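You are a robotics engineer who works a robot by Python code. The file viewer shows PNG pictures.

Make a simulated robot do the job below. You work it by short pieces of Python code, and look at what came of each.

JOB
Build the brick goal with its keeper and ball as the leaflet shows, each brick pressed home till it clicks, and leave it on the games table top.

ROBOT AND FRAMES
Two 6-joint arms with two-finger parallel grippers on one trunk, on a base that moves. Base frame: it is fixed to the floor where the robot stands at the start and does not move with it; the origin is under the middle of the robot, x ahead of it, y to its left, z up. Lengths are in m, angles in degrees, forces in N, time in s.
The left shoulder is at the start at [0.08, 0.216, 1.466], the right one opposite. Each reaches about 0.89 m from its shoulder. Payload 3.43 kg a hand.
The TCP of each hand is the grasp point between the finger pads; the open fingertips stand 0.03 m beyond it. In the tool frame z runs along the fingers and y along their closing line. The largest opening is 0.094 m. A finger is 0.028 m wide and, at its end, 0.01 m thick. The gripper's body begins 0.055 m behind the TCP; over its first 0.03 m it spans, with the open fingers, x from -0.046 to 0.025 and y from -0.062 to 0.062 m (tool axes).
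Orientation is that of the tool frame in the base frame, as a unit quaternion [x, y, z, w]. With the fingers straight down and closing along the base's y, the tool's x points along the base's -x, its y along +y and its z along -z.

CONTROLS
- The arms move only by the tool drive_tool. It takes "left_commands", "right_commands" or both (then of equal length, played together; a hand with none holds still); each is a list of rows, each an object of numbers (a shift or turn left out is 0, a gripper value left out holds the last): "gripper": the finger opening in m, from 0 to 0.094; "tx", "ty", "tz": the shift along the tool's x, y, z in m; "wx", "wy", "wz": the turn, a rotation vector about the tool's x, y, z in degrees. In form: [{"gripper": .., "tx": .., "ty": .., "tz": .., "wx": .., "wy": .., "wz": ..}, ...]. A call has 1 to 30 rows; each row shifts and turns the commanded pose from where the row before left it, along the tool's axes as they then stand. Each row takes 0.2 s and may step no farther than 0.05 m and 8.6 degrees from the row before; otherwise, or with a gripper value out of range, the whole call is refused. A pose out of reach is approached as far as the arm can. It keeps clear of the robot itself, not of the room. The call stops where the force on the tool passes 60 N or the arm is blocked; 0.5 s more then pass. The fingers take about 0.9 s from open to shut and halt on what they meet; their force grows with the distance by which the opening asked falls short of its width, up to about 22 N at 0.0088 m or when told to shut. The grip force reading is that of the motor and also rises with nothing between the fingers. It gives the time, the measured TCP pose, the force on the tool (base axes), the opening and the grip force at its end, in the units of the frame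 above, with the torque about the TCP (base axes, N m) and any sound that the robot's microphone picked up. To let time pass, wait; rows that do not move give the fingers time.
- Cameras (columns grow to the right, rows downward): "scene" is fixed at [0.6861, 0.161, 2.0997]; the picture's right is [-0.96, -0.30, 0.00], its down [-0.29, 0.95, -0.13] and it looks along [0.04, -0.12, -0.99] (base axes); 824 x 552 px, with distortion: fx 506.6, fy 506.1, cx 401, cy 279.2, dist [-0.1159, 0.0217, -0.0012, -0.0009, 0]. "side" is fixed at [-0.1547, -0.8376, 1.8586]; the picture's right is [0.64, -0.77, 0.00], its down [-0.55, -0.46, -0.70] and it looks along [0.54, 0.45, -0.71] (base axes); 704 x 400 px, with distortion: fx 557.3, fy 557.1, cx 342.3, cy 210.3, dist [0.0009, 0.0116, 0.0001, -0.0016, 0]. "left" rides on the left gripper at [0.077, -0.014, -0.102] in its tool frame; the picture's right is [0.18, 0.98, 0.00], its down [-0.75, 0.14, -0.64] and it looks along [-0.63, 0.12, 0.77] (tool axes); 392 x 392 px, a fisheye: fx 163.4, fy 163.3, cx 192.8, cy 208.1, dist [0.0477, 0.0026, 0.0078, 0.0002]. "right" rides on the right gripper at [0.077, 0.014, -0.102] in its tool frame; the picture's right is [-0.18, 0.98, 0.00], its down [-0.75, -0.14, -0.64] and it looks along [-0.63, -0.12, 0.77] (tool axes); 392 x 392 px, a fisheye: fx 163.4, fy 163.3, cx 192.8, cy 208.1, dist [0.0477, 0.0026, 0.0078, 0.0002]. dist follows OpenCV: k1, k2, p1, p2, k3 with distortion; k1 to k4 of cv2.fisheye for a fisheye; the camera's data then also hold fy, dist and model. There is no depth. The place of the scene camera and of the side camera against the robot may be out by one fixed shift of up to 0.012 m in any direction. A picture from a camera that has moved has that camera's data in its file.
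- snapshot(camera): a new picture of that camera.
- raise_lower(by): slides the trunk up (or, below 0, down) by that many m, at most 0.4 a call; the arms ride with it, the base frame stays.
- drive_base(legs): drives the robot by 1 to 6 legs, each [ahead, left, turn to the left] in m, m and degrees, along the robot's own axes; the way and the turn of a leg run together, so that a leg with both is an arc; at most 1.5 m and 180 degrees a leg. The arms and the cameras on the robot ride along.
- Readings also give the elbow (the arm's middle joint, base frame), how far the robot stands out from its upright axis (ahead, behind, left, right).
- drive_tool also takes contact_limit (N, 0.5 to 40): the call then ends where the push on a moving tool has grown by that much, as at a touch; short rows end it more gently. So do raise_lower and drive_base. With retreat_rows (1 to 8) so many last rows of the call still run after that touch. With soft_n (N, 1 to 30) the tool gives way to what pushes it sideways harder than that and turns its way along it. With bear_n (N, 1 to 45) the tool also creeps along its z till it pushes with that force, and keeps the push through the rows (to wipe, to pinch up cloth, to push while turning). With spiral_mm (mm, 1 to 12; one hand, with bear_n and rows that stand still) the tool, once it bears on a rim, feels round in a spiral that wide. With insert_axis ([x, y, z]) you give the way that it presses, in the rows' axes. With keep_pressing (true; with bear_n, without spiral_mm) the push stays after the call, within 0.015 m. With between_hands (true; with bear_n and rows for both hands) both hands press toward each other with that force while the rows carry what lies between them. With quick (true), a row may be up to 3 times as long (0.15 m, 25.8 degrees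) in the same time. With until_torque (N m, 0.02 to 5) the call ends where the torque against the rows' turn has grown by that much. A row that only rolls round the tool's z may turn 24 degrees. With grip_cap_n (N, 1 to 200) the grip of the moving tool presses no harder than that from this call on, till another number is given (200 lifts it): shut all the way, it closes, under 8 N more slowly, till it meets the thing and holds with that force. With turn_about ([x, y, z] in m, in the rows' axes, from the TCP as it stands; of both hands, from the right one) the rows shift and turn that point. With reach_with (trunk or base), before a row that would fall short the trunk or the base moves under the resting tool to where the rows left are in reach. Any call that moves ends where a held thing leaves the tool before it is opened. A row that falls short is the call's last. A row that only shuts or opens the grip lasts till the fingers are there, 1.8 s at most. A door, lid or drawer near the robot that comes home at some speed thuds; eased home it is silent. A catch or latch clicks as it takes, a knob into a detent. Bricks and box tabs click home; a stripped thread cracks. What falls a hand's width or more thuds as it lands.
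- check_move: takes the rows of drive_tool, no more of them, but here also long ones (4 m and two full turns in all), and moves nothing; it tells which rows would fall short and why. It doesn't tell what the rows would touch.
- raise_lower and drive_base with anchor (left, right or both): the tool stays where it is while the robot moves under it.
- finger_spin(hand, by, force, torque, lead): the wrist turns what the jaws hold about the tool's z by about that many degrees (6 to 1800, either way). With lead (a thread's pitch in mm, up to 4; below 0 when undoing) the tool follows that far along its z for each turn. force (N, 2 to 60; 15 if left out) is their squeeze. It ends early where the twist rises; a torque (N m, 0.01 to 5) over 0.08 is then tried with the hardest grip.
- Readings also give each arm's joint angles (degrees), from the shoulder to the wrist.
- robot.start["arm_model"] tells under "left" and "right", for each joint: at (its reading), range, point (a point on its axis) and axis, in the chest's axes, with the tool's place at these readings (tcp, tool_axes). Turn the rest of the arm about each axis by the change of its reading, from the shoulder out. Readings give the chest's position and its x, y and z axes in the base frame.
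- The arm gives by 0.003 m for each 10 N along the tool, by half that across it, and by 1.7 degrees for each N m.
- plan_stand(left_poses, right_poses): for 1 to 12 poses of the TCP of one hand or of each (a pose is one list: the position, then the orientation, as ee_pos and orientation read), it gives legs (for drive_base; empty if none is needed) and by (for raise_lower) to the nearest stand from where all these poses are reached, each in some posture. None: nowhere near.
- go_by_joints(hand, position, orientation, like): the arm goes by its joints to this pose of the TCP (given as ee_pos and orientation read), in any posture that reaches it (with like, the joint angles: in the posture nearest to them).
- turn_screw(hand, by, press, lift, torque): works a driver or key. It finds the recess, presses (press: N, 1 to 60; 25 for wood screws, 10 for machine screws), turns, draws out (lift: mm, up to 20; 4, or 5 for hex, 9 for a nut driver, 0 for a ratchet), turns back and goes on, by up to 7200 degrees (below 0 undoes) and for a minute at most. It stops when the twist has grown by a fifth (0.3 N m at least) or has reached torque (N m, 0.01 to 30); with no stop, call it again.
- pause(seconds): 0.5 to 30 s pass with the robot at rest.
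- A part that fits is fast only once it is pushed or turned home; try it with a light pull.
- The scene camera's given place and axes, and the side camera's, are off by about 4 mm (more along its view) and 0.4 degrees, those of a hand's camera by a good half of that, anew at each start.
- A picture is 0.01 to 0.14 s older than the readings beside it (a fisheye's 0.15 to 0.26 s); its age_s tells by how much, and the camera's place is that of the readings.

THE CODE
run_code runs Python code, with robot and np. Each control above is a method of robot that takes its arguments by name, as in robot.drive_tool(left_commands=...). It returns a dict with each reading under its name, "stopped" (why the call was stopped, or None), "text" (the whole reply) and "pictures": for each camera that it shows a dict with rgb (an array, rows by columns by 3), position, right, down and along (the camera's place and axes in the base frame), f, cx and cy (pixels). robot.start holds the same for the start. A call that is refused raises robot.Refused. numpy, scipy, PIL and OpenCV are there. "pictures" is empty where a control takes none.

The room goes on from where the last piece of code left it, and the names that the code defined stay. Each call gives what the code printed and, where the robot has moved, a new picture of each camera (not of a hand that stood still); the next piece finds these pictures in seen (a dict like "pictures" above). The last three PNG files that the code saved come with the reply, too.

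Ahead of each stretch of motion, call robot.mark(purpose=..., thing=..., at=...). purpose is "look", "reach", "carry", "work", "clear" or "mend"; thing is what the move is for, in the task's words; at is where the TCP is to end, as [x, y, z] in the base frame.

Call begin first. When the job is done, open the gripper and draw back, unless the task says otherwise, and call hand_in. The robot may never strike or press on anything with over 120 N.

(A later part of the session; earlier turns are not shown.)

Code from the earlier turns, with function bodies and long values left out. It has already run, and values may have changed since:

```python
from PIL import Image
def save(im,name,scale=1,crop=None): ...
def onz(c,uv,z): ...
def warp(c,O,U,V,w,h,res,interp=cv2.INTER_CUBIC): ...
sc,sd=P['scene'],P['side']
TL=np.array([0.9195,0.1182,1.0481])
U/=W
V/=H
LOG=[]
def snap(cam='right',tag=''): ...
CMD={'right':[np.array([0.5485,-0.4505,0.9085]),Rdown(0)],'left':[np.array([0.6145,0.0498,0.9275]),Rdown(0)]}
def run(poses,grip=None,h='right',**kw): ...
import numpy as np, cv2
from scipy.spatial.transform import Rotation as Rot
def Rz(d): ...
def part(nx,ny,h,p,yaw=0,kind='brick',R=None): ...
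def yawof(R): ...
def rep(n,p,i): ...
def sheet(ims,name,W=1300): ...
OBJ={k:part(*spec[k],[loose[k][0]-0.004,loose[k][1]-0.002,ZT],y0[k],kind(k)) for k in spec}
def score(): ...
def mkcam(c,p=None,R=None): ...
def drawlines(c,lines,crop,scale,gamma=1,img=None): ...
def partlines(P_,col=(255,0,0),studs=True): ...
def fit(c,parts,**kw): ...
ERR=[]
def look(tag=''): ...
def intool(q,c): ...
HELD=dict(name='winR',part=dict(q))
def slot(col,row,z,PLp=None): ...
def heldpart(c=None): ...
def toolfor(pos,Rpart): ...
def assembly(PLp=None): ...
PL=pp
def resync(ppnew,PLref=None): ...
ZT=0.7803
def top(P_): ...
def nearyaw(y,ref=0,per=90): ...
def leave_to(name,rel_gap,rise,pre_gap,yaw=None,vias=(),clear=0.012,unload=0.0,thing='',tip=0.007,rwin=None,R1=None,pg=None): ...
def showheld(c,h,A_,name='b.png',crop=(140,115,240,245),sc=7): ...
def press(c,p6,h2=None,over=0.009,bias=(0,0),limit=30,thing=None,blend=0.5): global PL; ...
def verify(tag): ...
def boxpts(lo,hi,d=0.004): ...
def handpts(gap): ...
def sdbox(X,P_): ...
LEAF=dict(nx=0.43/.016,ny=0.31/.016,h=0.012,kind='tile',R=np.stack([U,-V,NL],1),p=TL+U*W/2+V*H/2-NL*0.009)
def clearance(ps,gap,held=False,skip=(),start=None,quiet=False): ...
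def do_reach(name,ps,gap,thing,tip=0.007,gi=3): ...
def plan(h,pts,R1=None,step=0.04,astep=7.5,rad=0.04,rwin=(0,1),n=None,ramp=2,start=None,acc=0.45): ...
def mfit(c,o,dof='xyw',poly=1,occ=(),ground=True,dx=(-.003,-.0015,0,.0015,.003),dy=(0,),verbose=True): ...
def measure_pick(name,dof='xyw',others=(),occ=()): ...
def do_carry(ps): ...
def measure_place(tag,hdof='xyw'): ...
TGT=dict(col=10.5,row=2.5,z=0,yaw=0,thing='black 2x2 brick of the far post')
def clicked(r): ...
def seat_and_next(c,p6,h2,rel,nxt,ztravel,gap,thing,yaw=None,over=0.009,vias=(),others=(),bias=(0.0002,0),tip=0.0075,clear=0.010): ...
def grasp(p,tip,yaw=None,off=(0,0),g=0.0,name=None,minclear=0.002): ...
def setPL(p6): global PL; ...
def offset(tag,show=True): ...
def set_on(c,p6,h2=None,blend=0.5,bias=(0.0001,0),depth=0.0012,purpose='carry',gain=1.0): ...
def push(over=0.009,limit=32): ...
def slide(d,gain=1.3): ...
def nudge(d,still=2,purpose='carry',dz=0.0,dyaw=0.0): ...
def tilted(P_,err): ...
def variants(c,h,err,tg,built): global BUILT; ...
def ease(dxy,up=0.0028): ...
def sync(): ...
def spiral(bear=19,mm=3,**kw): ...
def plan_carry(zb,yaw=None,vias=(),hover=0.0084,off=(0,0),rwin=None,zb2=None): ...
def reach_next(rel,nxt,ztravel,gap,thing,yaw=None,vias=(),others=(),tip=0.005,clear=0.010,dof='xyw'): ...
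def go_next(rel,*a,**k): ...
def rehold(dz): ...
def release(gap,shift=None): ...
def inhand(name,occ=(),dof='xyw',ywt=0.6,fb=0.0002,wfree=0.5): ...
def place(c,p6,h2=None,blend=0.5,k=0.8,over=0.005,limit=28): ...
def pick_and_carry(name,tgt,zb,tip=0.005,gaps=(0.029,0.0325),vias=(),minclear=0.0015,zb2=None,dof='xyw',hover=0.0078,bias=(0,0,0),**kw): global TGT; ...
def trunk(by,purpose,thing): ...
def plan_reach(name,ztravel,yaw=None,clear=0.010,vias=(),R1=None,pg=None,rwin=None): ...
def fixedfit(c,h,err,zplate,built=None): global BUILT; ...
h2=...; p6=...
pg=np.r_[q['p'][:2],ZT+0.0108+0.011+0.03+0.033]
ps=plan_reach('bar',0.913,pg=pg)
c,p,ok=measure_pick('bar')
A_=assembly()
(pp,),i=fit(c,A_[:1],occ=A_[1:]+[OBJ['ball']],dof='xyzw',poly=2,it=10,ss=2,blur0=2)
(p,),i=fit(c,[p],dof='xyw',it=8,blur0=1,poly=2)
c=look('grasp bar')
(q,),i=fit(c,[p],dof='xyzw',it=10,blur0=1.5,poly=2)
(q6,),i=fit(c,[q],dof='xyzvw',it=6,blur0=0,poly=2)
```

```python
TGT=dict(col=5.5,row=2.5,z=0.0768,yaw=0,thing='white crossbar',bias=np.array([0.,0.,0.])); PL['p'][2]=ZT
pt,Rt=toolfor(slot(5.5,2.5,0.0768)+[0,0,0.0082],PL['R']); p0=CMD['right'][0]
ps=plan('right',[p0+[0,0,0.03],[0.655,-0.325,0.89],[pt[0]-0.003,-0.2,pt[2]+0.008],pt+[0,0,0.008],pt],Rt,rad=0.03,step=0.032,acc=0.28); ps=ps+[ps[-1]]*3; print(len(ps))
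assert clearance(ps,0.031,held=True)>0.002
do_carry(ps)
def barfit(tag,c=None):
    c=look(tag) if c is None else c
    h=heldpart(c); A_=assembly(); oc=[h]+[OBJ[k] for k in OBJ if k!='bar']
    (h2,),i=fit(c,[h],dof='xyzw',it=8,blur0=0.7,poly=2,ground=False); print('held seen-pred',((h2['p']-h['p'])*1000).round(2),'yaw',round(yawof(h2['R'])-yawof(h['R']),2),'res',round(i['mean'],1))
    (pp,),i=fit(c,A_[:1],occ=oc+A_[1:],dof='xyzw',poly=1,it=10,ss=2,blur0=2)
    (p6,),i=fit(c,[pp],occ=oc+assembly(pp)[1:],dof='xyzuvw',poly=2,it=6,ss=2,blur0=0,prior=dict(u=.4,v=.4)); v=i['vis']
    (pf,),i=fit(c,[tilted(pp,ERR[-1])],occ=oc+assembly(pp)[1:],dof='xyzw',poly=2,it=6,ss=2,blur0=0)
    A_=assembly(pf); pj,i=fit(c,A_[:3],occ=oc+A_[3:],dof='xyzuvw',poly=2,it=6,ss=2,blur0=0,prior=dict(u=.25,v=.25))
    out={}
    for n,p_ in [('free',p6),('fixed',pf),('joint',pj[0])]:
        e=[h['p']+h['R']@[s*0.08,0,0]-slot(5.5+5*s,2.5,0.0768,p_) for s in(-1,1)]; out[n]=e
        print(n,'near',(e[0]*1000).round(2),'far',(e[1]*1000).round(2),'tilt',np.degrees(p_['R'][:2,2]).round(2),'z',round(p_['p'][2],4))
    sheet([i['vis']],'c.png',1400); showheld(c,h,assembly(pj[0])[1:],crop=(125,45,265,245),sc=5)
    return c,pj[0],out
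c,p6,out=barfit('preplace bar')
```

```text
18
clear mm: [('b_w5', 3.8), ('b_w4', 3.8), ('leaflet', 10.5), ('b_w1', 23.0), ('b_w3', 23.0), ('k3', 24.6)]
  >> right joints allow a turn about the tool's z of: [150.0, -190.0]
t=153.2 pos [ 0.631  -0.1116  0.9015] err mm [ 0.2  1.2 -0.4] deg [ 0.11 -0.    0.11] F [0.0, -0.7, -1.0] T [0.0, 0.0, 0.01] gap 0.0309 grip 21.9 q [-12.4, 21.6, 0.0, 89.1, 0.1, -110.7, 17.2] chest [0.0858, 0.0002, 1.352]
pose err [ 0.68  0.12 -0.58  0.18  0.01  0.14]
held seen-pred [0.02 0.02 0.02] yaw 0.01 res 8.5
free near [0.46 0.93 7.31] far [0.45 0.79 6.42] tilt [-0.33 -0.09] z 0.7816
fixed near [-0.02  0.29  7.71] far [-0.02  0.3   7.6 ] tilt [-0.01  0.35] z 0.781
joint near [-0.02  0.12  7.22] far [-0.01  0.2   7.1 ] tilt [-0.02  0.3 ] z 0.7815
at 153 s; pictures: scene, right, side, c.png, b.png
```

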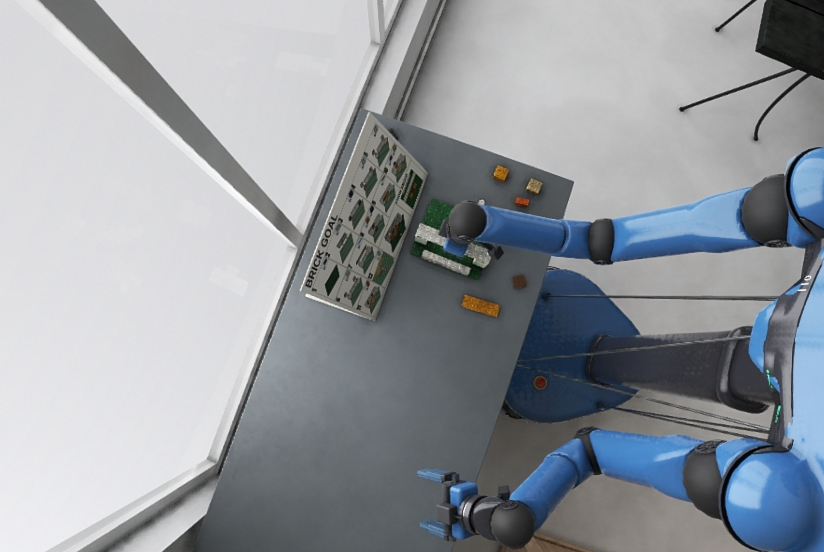

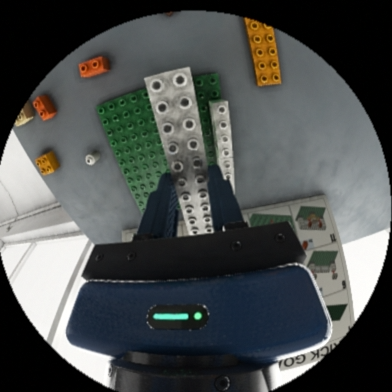

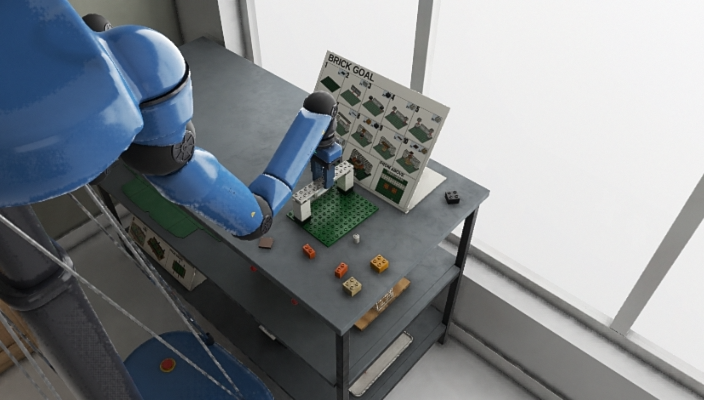

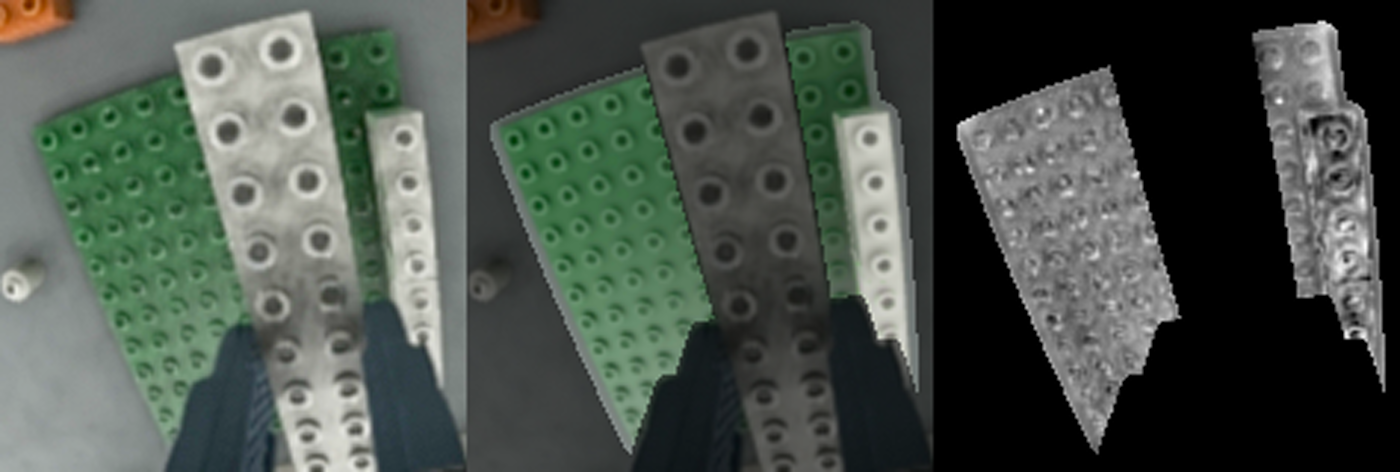

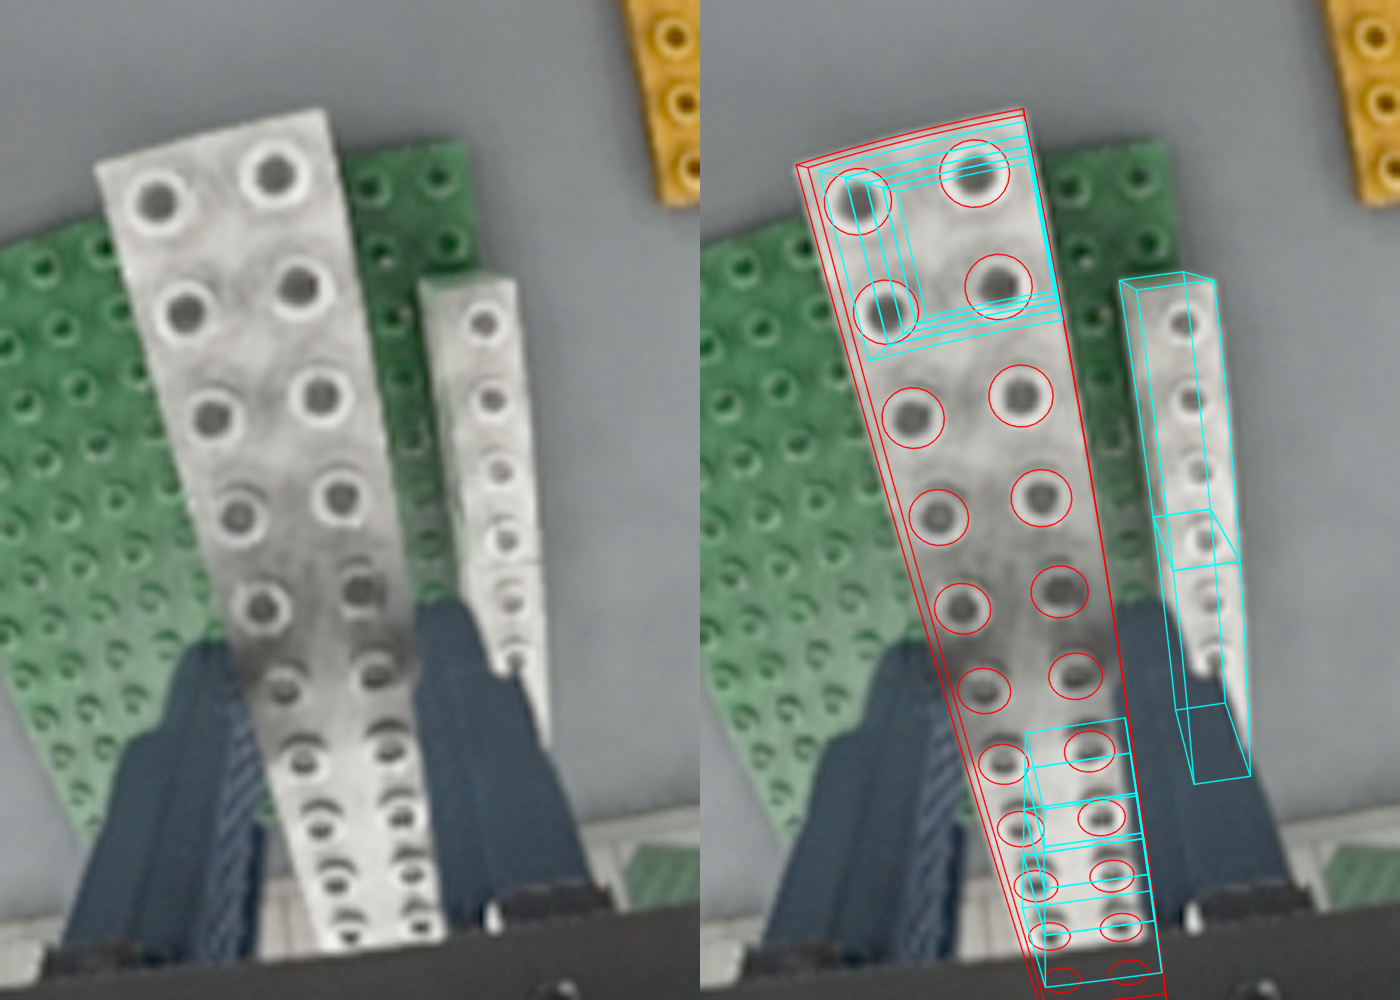

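```python
setPL(p6); p0,R0=CMD['right']
robot.mark(purpose='carry',thing='white crossbar onto the posts',at=(p0-[0,0,0.0073]).tolist())
q=p0+[0,-0.0001,-0.0013]; run([(q,R0)]*3)
c,p6,out=barfit('aim bar')
en=np.mean([out['fixed'][0],out['joint'][0],out['joint'][0],out['fixed'][0],out['free'][0]],0); ef=np.mean([out['fixed'][1],out['joint'][1],out['joint'][1],out['fixed'][1],out['free'][1]],0)
e=(en+ef)/2; dy=-np.degrees((ef[1]-en[1])/0.16); print(e*1000,dy)
assert np.linalg.norm(e[:2])<0.002 and abs(dy)<0.5
pt=CMD['right'][0]-e*[0.9,0.9,1]; Rt=Rz(dy*0.8)@R0; TGT['seat']=pt
ps=[(np.r_[pt[:2],q[2]],Rt)]*2 if np.linalg.norm(e[:2])>0.0003 else []
ps+=[(np.r_[pt[:2],pt[2]+z],Rt) for z in(0.004,0.0015,-0.001,-0.003,-0.005,-0.005)]
robot.mark(purpose='work',thing='press the white crossbar home',at=pt.tolist())
r=run(ps,contact_limit=28); TGT['loaded']=True
c,p6,out=barfit('pressed bar')
```

```text
>> right joints allow a turn about the tool's z of: [150.0, -190.0]
t=153.9 pos [ 0.6314 -0.1137  0.8981] err mm [ 0.6 -0.8 -2.5] deg [ 0.11 -0.    0.11] F [-0.6, -0.4, 0.3] T [0.03, 0.02, -0.01] gap 0.0309 grip 21.6 q [-12.5, 21.5, 0.0, 89.0, 0.1, -110.5, 17.2] chest [0.0858, 0.0002, 1.352]
pose err [ 0.53 -0.78 -1.03  0.1  -0.    0.2 ]
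held seen-pred [0.02 0.02 0.04] yaw 0.01 res 8.8
free near [-1.3   1.03  7.95] far [-1.3   0.96  7.99] tilt [0.07 0.59] z 0.7796
fixed near [-1.28  1.3   6.83] far [-1.28  1.33  6.78] tilt [0.01 0.27] z 0.7805
joint near [-1.15  0.62  5.78] far [-1.13  0.76  5.43] tilt [-0.09  0.33] z 0.7818
[-1.2286  1.0013  6.5582] -0.018780393811622328
  >> right joints allow a turn about the tool's z of: [150.0, -190.0]
t=155.7 pos [ 0.6317 -0.114   0.8974] err mm [-0.2 -0.2  8.4] deg [-0.02 -0.46  0.12] F [-1.4, -0.3, 19.0] T [-0.12, 0.08, 0.04] gap 0.0309 grip 22.0 q [-12.3, 21.7, 0.0, 88.1, -0.1, -109.4, 17.1] chest [0.0816, 0.0007, 1.3515]
pose err [ 0.32 -0.29  7.73  0.1  -0.47  0.15]
held seen-pred [0.07 0.02 0.28] yaw -0.0 res 8.7
free near [1.74 0.24 3.21] far [1.74 0.3  3.39] tilt [ 0.06 -0.08] z 0.7723
fixed near [ 1.12 -0.3   3.27] far [ 1.14 -0.06  4.52] tilt [0.47 0.27] z 0.7719
joint near [ 1.31 -0.54  3.26] far [ 1.33 -0.41  4.15] tilt [0.35 0.34] z 0.7721
at 156 s; pictures: scene, right, side, c.png, b.png
```

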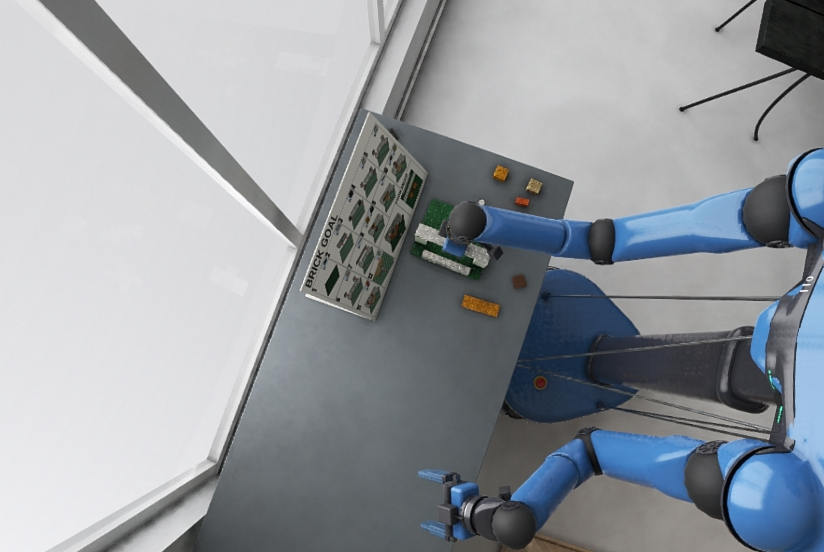

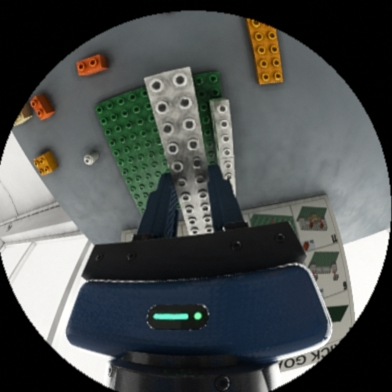

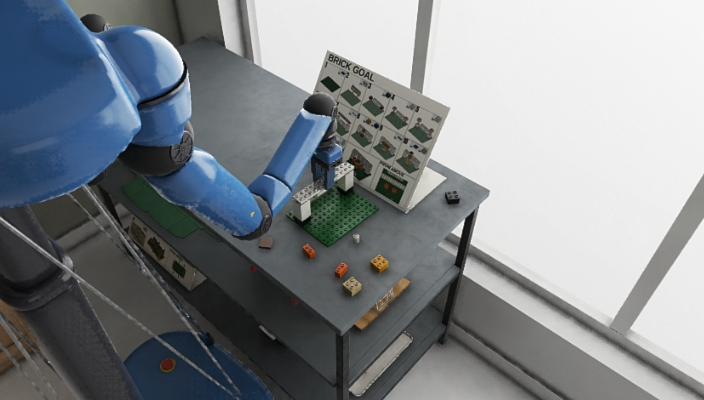

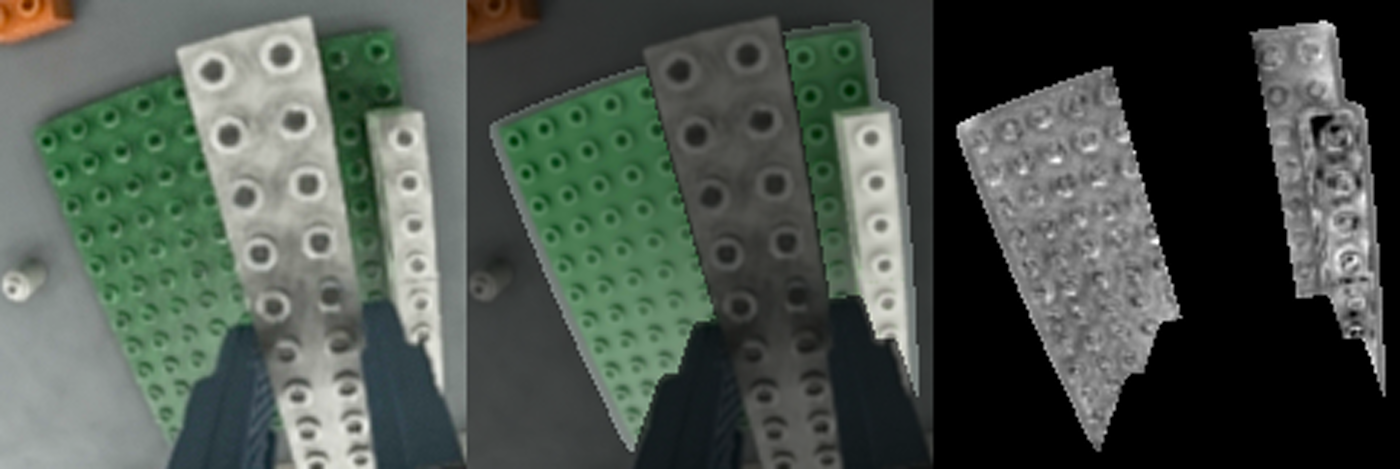

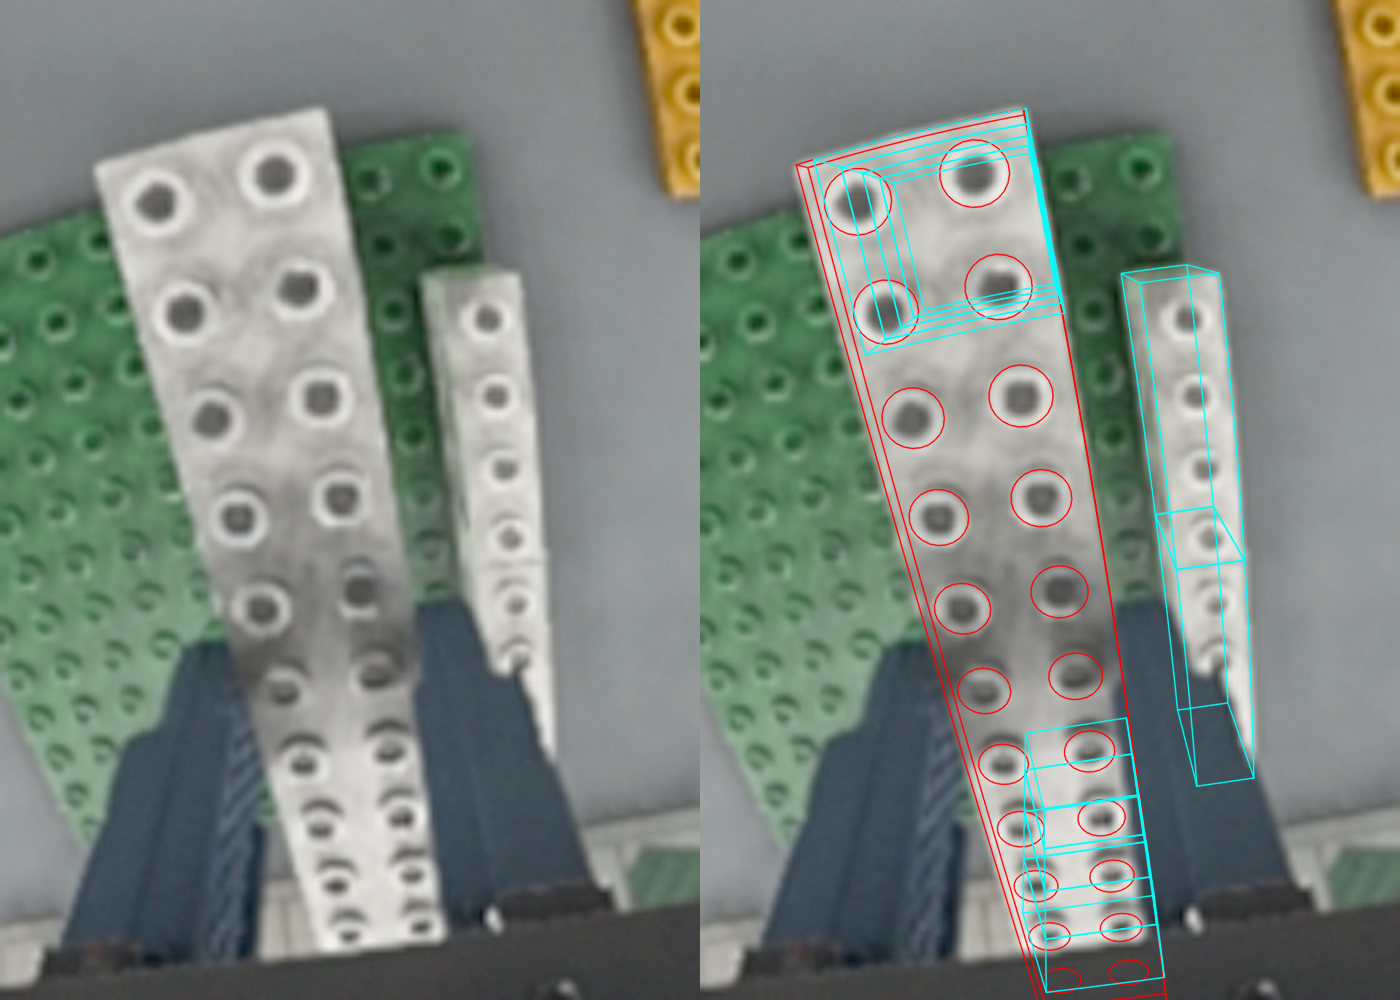

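```python
p0,R0=CMD['right']; zs=TGT['seat'][2]; xy=p0[:2]+[-0.0009,0.0003]; TGT['seat']=np.r_[xy,zs]
robot.mark(purpose='mend',thing='white crossbar: unload and re-aim',at=np.r_[xy,zs+0.004].tolist())
r=run([(np.r_[p0[:2],zs+0.0],R0),(np.r_[(p0[:2]+xy)/2,zs+0.0038],R0),(np.r_[xy,zs+0.0042],R0),(np.r_[xy,zs+0.0038],R0),(np.r_[xy,zs+0.003],R0),(np.r_[xy,zs+0.002],R0),(np.r_[xy,zs+0.0005],R0),(np.r_[xy,zs+0.0005],R0)])
c,p6,out=barfit('set bar 2')
```

```text
>> right joints allow a turn about the tool's z of: [150.0, -190.0]
t=157.5 pos [ 0.6316 -0.1134  0.8956] err mm [0.6 0.1 1.1] deg [-0.01 -0.23  0.01] F [-0.3, 0.2, 4.7] T [-0.01, -0.09, -0.04] gap 0.0309 grip 21.6 q [-12.5, 21.2, 0.0, 88.8, 0.0, -109.7, 17.3] chest [0.0855, 0.0001, 1.3522]
pose err [ 0.57 -0.29  0.98  0.05 -0.26  0.04]
held seen-pred [0.07 0.03 0.22] yaw 0.04 res 8.7
free near [0.54 0.78 2.63] far [0.55 0.87 2.57] tilt [-0.03 -0.1 ] z 0.7785
fixed near [0.12 0.32 2.84] far [0.14 0.51 3.5 ] tilt [0.26 0.22] z 0.7781
joint near [ 0.16 -0.09  2.56] far [0.18 0.07 3.19] tilt [0.26 0.33] z 0.7785
at 157 s; pictures: scene, side, c.png, b.png
```

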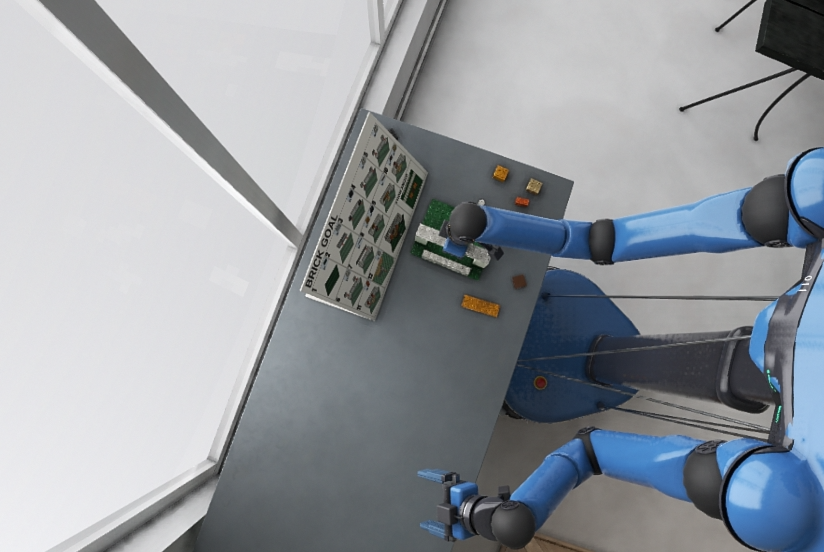

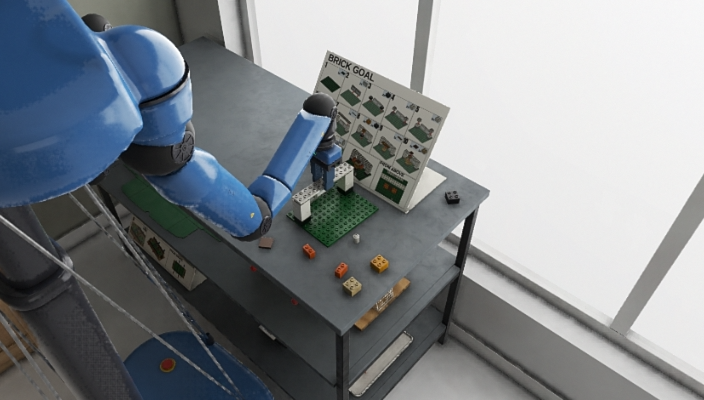

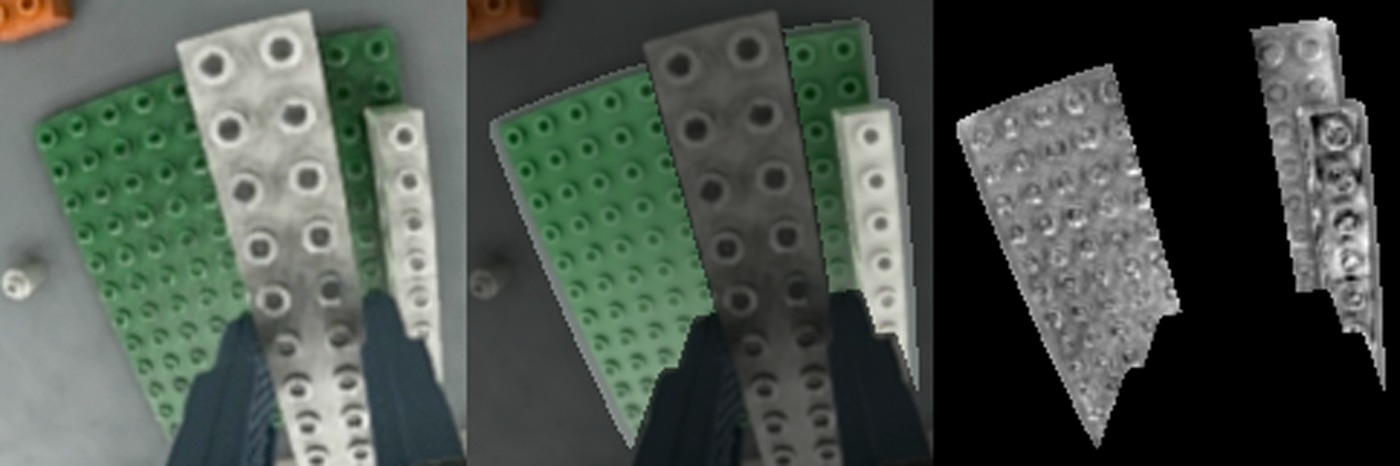

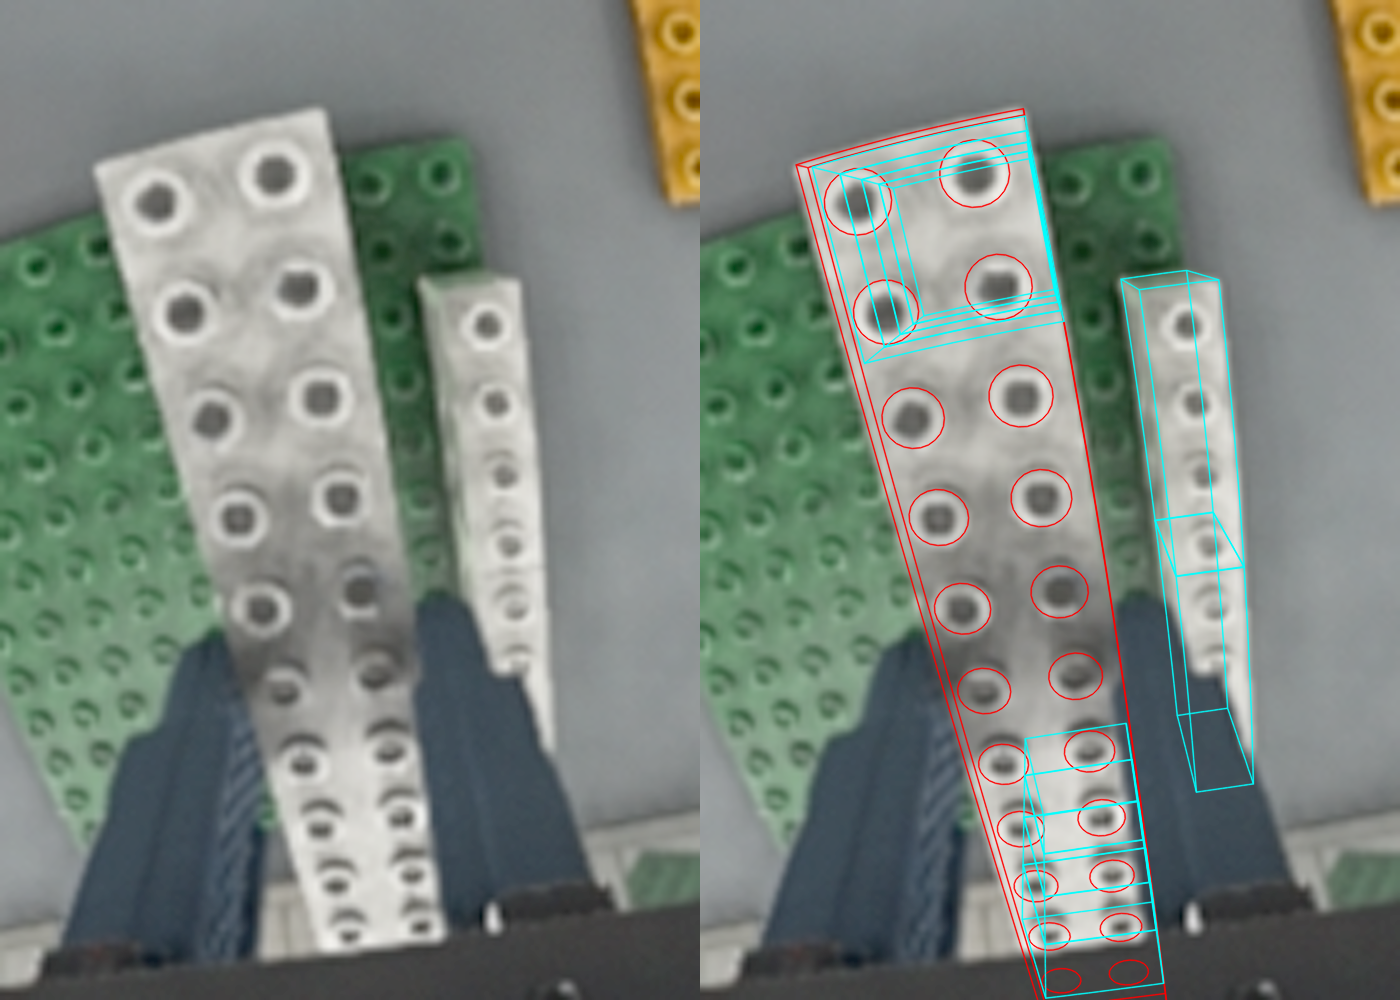

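```python
TGT['click']=False
r=push(0.008)
c,p6,out=barfit('pressed bar 2')
```

```text
>> right joints allow a turn about the tool's z of: [150.0, -190.0]
t=158.3 pos [ 0.6305 -0.1131  0.896 ] err mm [-0.5  0.4 10. ] deg [-0.02 -0.46  0.24] F [-2.5, -2.3, 21.8] T [-0.06, 0.06, -0.02] gap 0.0311 grip 22.2 q [-12.4, 21.3, 0.0, 88.2, 0.0, -109.2, 17.2] chest [0.0814, 0.0001, 1.352]
pose err [ 0.02  0.01  9.78  0.05 -0.56  0.22]
held seen-pred [0.07 0.02 0.21] yaw 0.03 res 8.1
free near [0.4  0.78 1.77] far [0.43 1.04 2.14] tilt [ 0.12 -0.11] z 0.7706
fixed near [-0.21  0.28  1.78] far [-0.17  0.68  3.28] tilt [0.56 0.22] z 0.7703
joint near [ 0.14 -0.21  2.05] far [0.17 0.05 2.92] tilt [0.35 0.46] z 0.7704
at 158 s; pictures: scene, side, c.png, b.png
```

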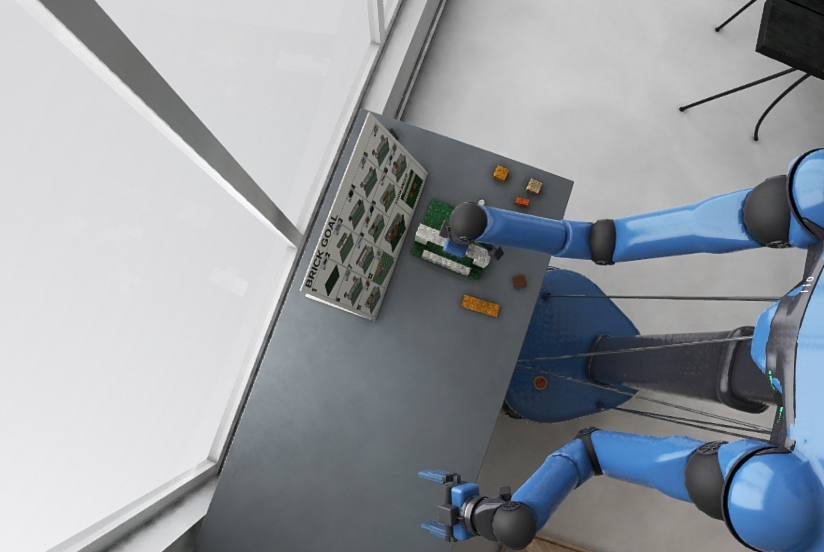

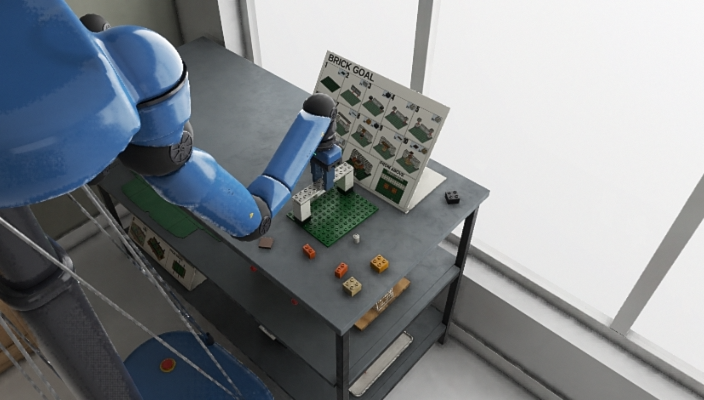

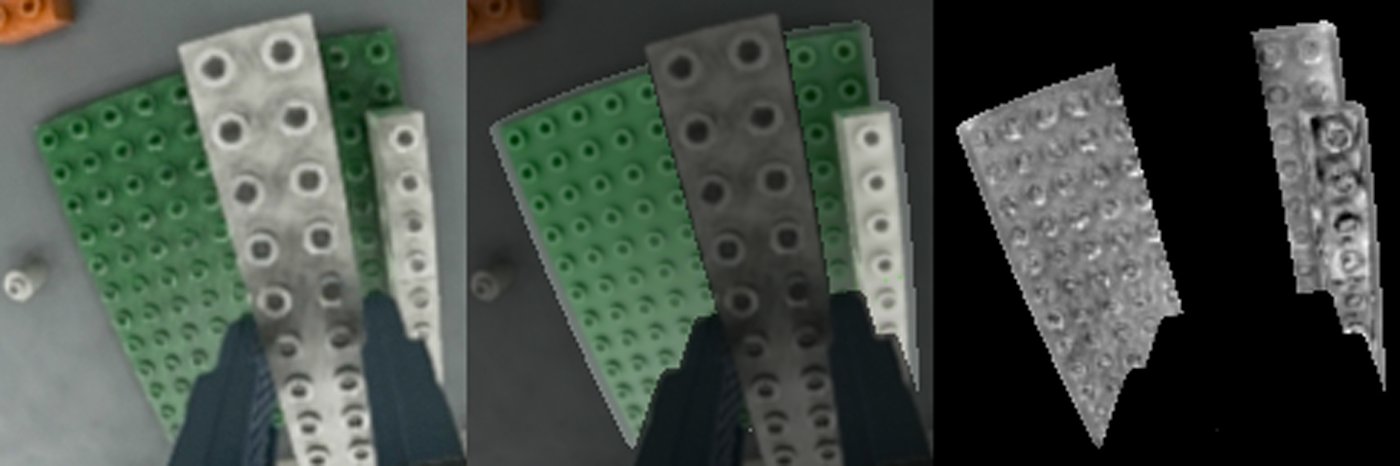

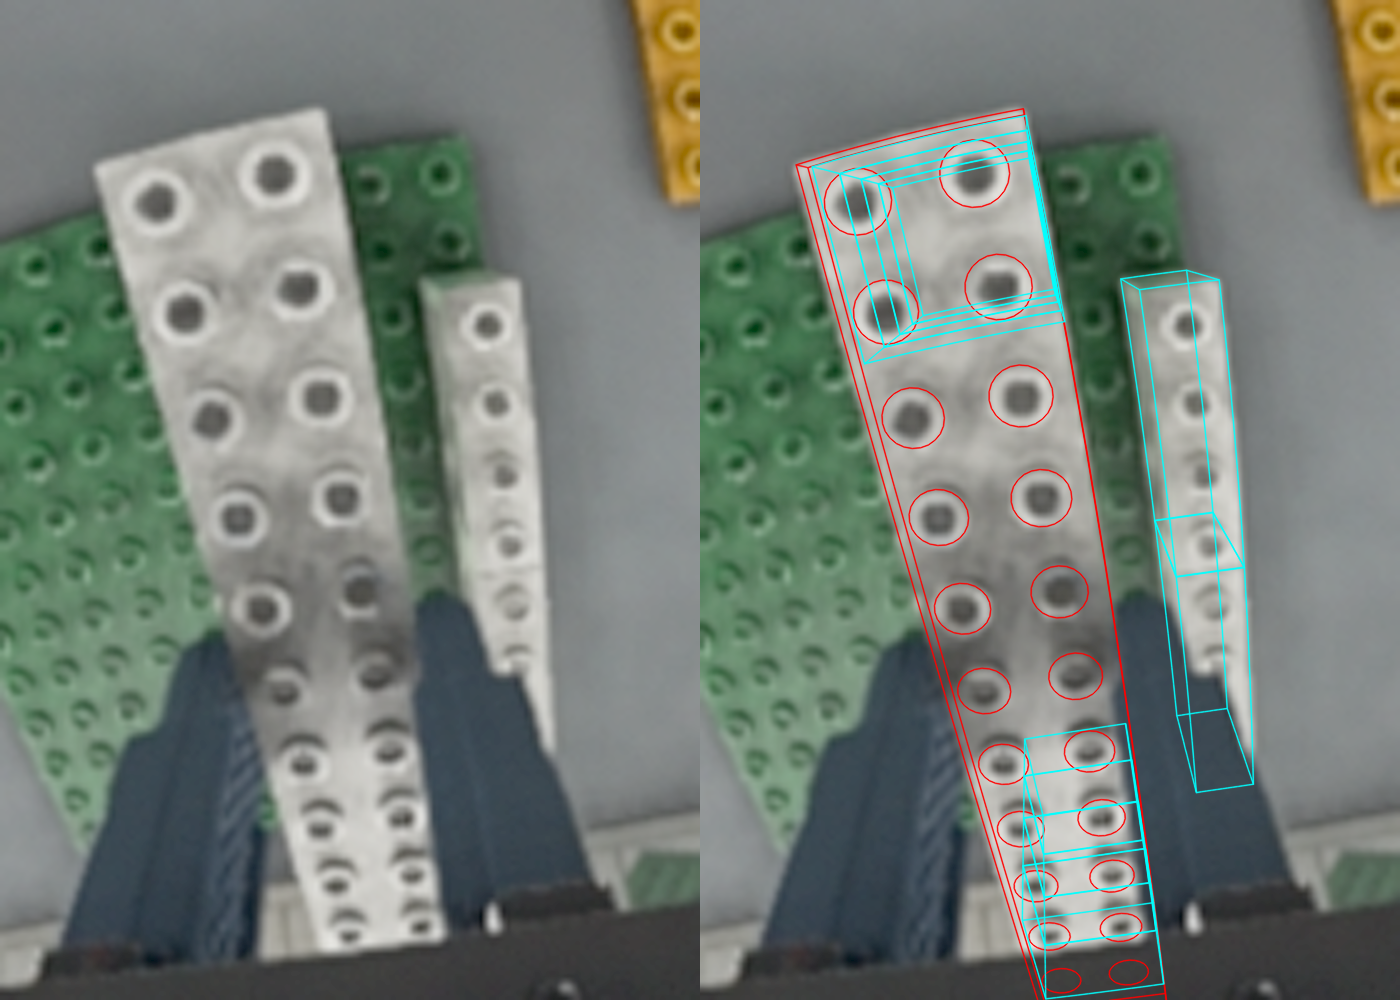

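```python
r=push(0.0135,limit=25)
c,p6,out=barfit('pressed bar 3')
```

```text
>> right joints allow a turn about the tool's z of: [150.0, -190.0] | heard: click
t=159.1 pos [ 0.63   -0.1124  0.891 ] err mm [-1.   1.1 10.5] deg [-0.02 -0.46  0.24] F [0.3, -2.1, 21.8] T [-0.04, 0.0, 0.01] gap 0.0311 grip 21.8 q [-12.4, 21.1, 0.0, 87.6, 0.0, -108.3, 17.2] chest [0.0815, -0.0002, 1.3517]
pose err [-0.88  0.46 10.23 -0.01 -0.54  0.19]
held seen-pred [-0.01  0.04  2.34] yaw 0.0 res 9.0
free near [ 0.64  0.61 -3.38] far [ 0.67  0.93 -3.05] tilt [ 0.1  -0.21] z 0.7702
fixed near [-0.01  0.06 -3.24] far [ 0.04  0.55 -1.79] tilt [0.54 0.16] z 0.7698
joint near [ 0.25 -0.25 -3.14] far [ 0.29  0.1  -2.15] tilt [0.38 0.3 ] z 0.77
at 159 s; pictures: scene, right, side, c.png, b.png
```

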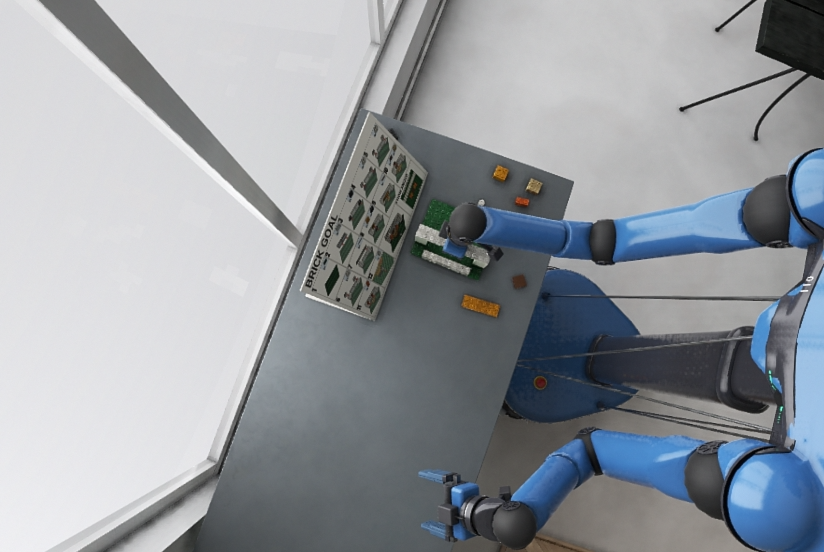

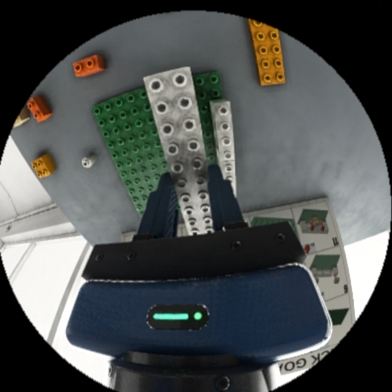

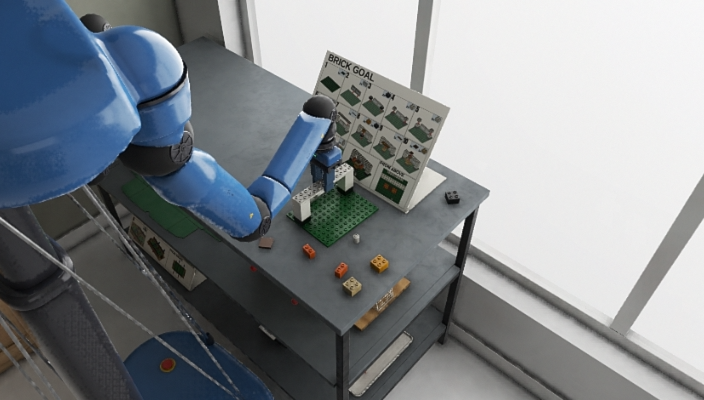

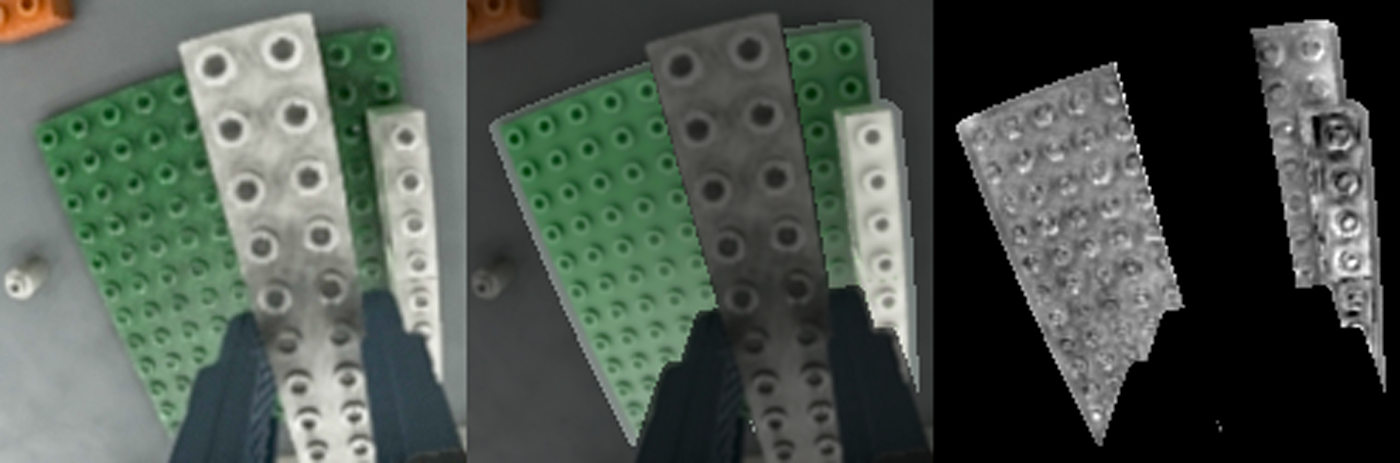

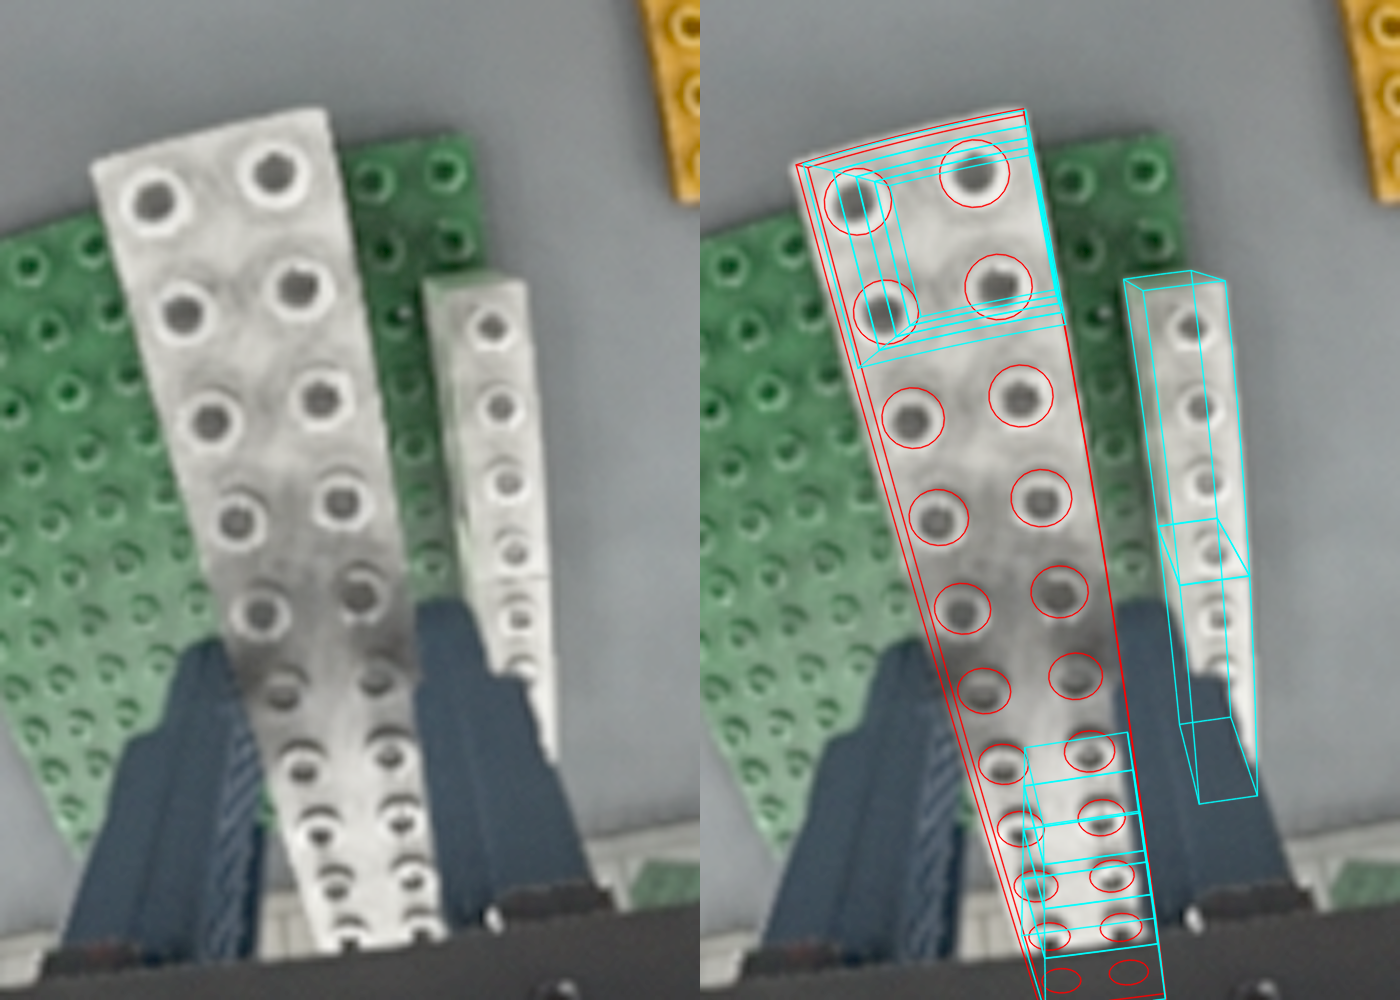

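```python
TGT['seat'][2]-=0.0032
release(0.044)
c=look('released bar'); A_=assembly(); 
(pp,),i=fit(c,A_[:1],occ=A_[1:],dof='xyzw',poly=1,it=10,ss=2,blur0=2); A_=assembly(pp)
pj,i=fit(c,A_[:3],occ=A_[3:],dof='xyzuvw',poly=2,it=6,ss=2,blur0=0,prior=dict(u=.25,v=.25)); rep('plate',pj[0],i); A_=assembly(pj[0])
(b,),i=fit(c,[A_[-1]],dof='xyzvw',it=10,blur0=0.7,poly=2,ground=False); rep('bar',b,i)
print('bar ends - seat',[((b['p']+b['R']@[s*.08,0,0]-slot(5.5+5*s,2.5,0.0768,pj[0]))*1000).round(2) for s in(-1,1)])
setPL(pj[0]); PL['p'][2]=ZT
Ls=[l for l in LOG if l['cam']=='side'][-1]
t=part(12,2,.0064,[0.7322,-0.3419,ZT],-4.25); (a,),i=fit(Ls,[t],dof='xyw',it=14,blur0=2); rep('bar side',a,i); off=t['p']-a['p']; print(off)
o=dict(OBJ['k3']); o['p']=np.array([0.879,-0.361,ZT])
(k3,),i=fit(Ls,[o],dof='xyw',it=16,blur0=1.5); rep('k3 side',k3,i); v=[i['vis']]
k3['p']=k3['p']+off; k3['R']=Rz(yawof(k3['R'])+yawof(t['R'])-yawof(a['R'])); OBJ['k3']=k3; print(k3['p'],yawof(k3['R']))
sheet(v,'a.png',700)
print('tripod',onz(sc,[(683,108),(756,137),(717,30)],0.0))
cl_=snap('left'); save(cl_['rgb'],'b.png',8,(0,60,110,210))
Lb=[l for l in LOG if l['tag']=='pre bar b'][-1]; cb=mkcam(Lb,*Lb['cmd'])
Image.fromarray(drawlines(cb,partlines(LEAF,(255,0,0)),(200,130,392,330),6,.7)).save('c.png')
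```

```text
>> right joints allow a turn about the tool's z of: [150.0, -190.0]
t=160.0 pos [ 0.6308 -0.1115  0.8906] err mm [-0.2  2.   0.1] deg [-0.23 -0.1   0.12] F [0.3, -0.1, -0.6] T [0.03, -0.01, 0.01] gap 0.0438 grip 0.1 q [-12.5, 21.0, 0.0, 88.0, -0.1, -108.9, 17.2] chest [0.0849, 0.0002, 1.352]
pose err [-0.63  1.66 -0.77 -0.09 -0.14  0.18]
plate p [ 629.22 -145.86  782.37] yaw -5.29 tilt [-0.01  0.04] res 3.89 sd [0.05 0.05 0.14 0.09 0.09 0.03] last 0.01
bar p [ 632.3  -113.71  864.59] yaw -5.13 tilt [0.45 0.04] res 7.28 sd [0.03 0.03 0.08 0.1  0.03] last 0.01
bar ends - seat [array([ 0.13,  0.02, -0.32]), array([ 0.16,  0.46, -1.61])]
bar side p [ 738.74 -337.04  780.3 ] yaw -4.03 tilt [0. 0.] res 5.83 sd [0.31 0.19 0.12] last 0.07
[-0.0065 -0.0049  0.    ]
k3 side p [ 882.08 -359.99  780.3 ] yaw 48.26 tilt [0. 0.] res 3.38 sd [0.45 0.29 1.05] last 0.12
[ 0.8755 -0.3649  0.7803] 48.04141366645486
tripod [[-0.2423 -1.2429  0.    ]
 [-0.6195 -1.2252  0.    ]
 [-0.3387 -1.7129  0.    ]]
at 160 s; pictures: scene, right, side, a.png, b.png, c.png
```

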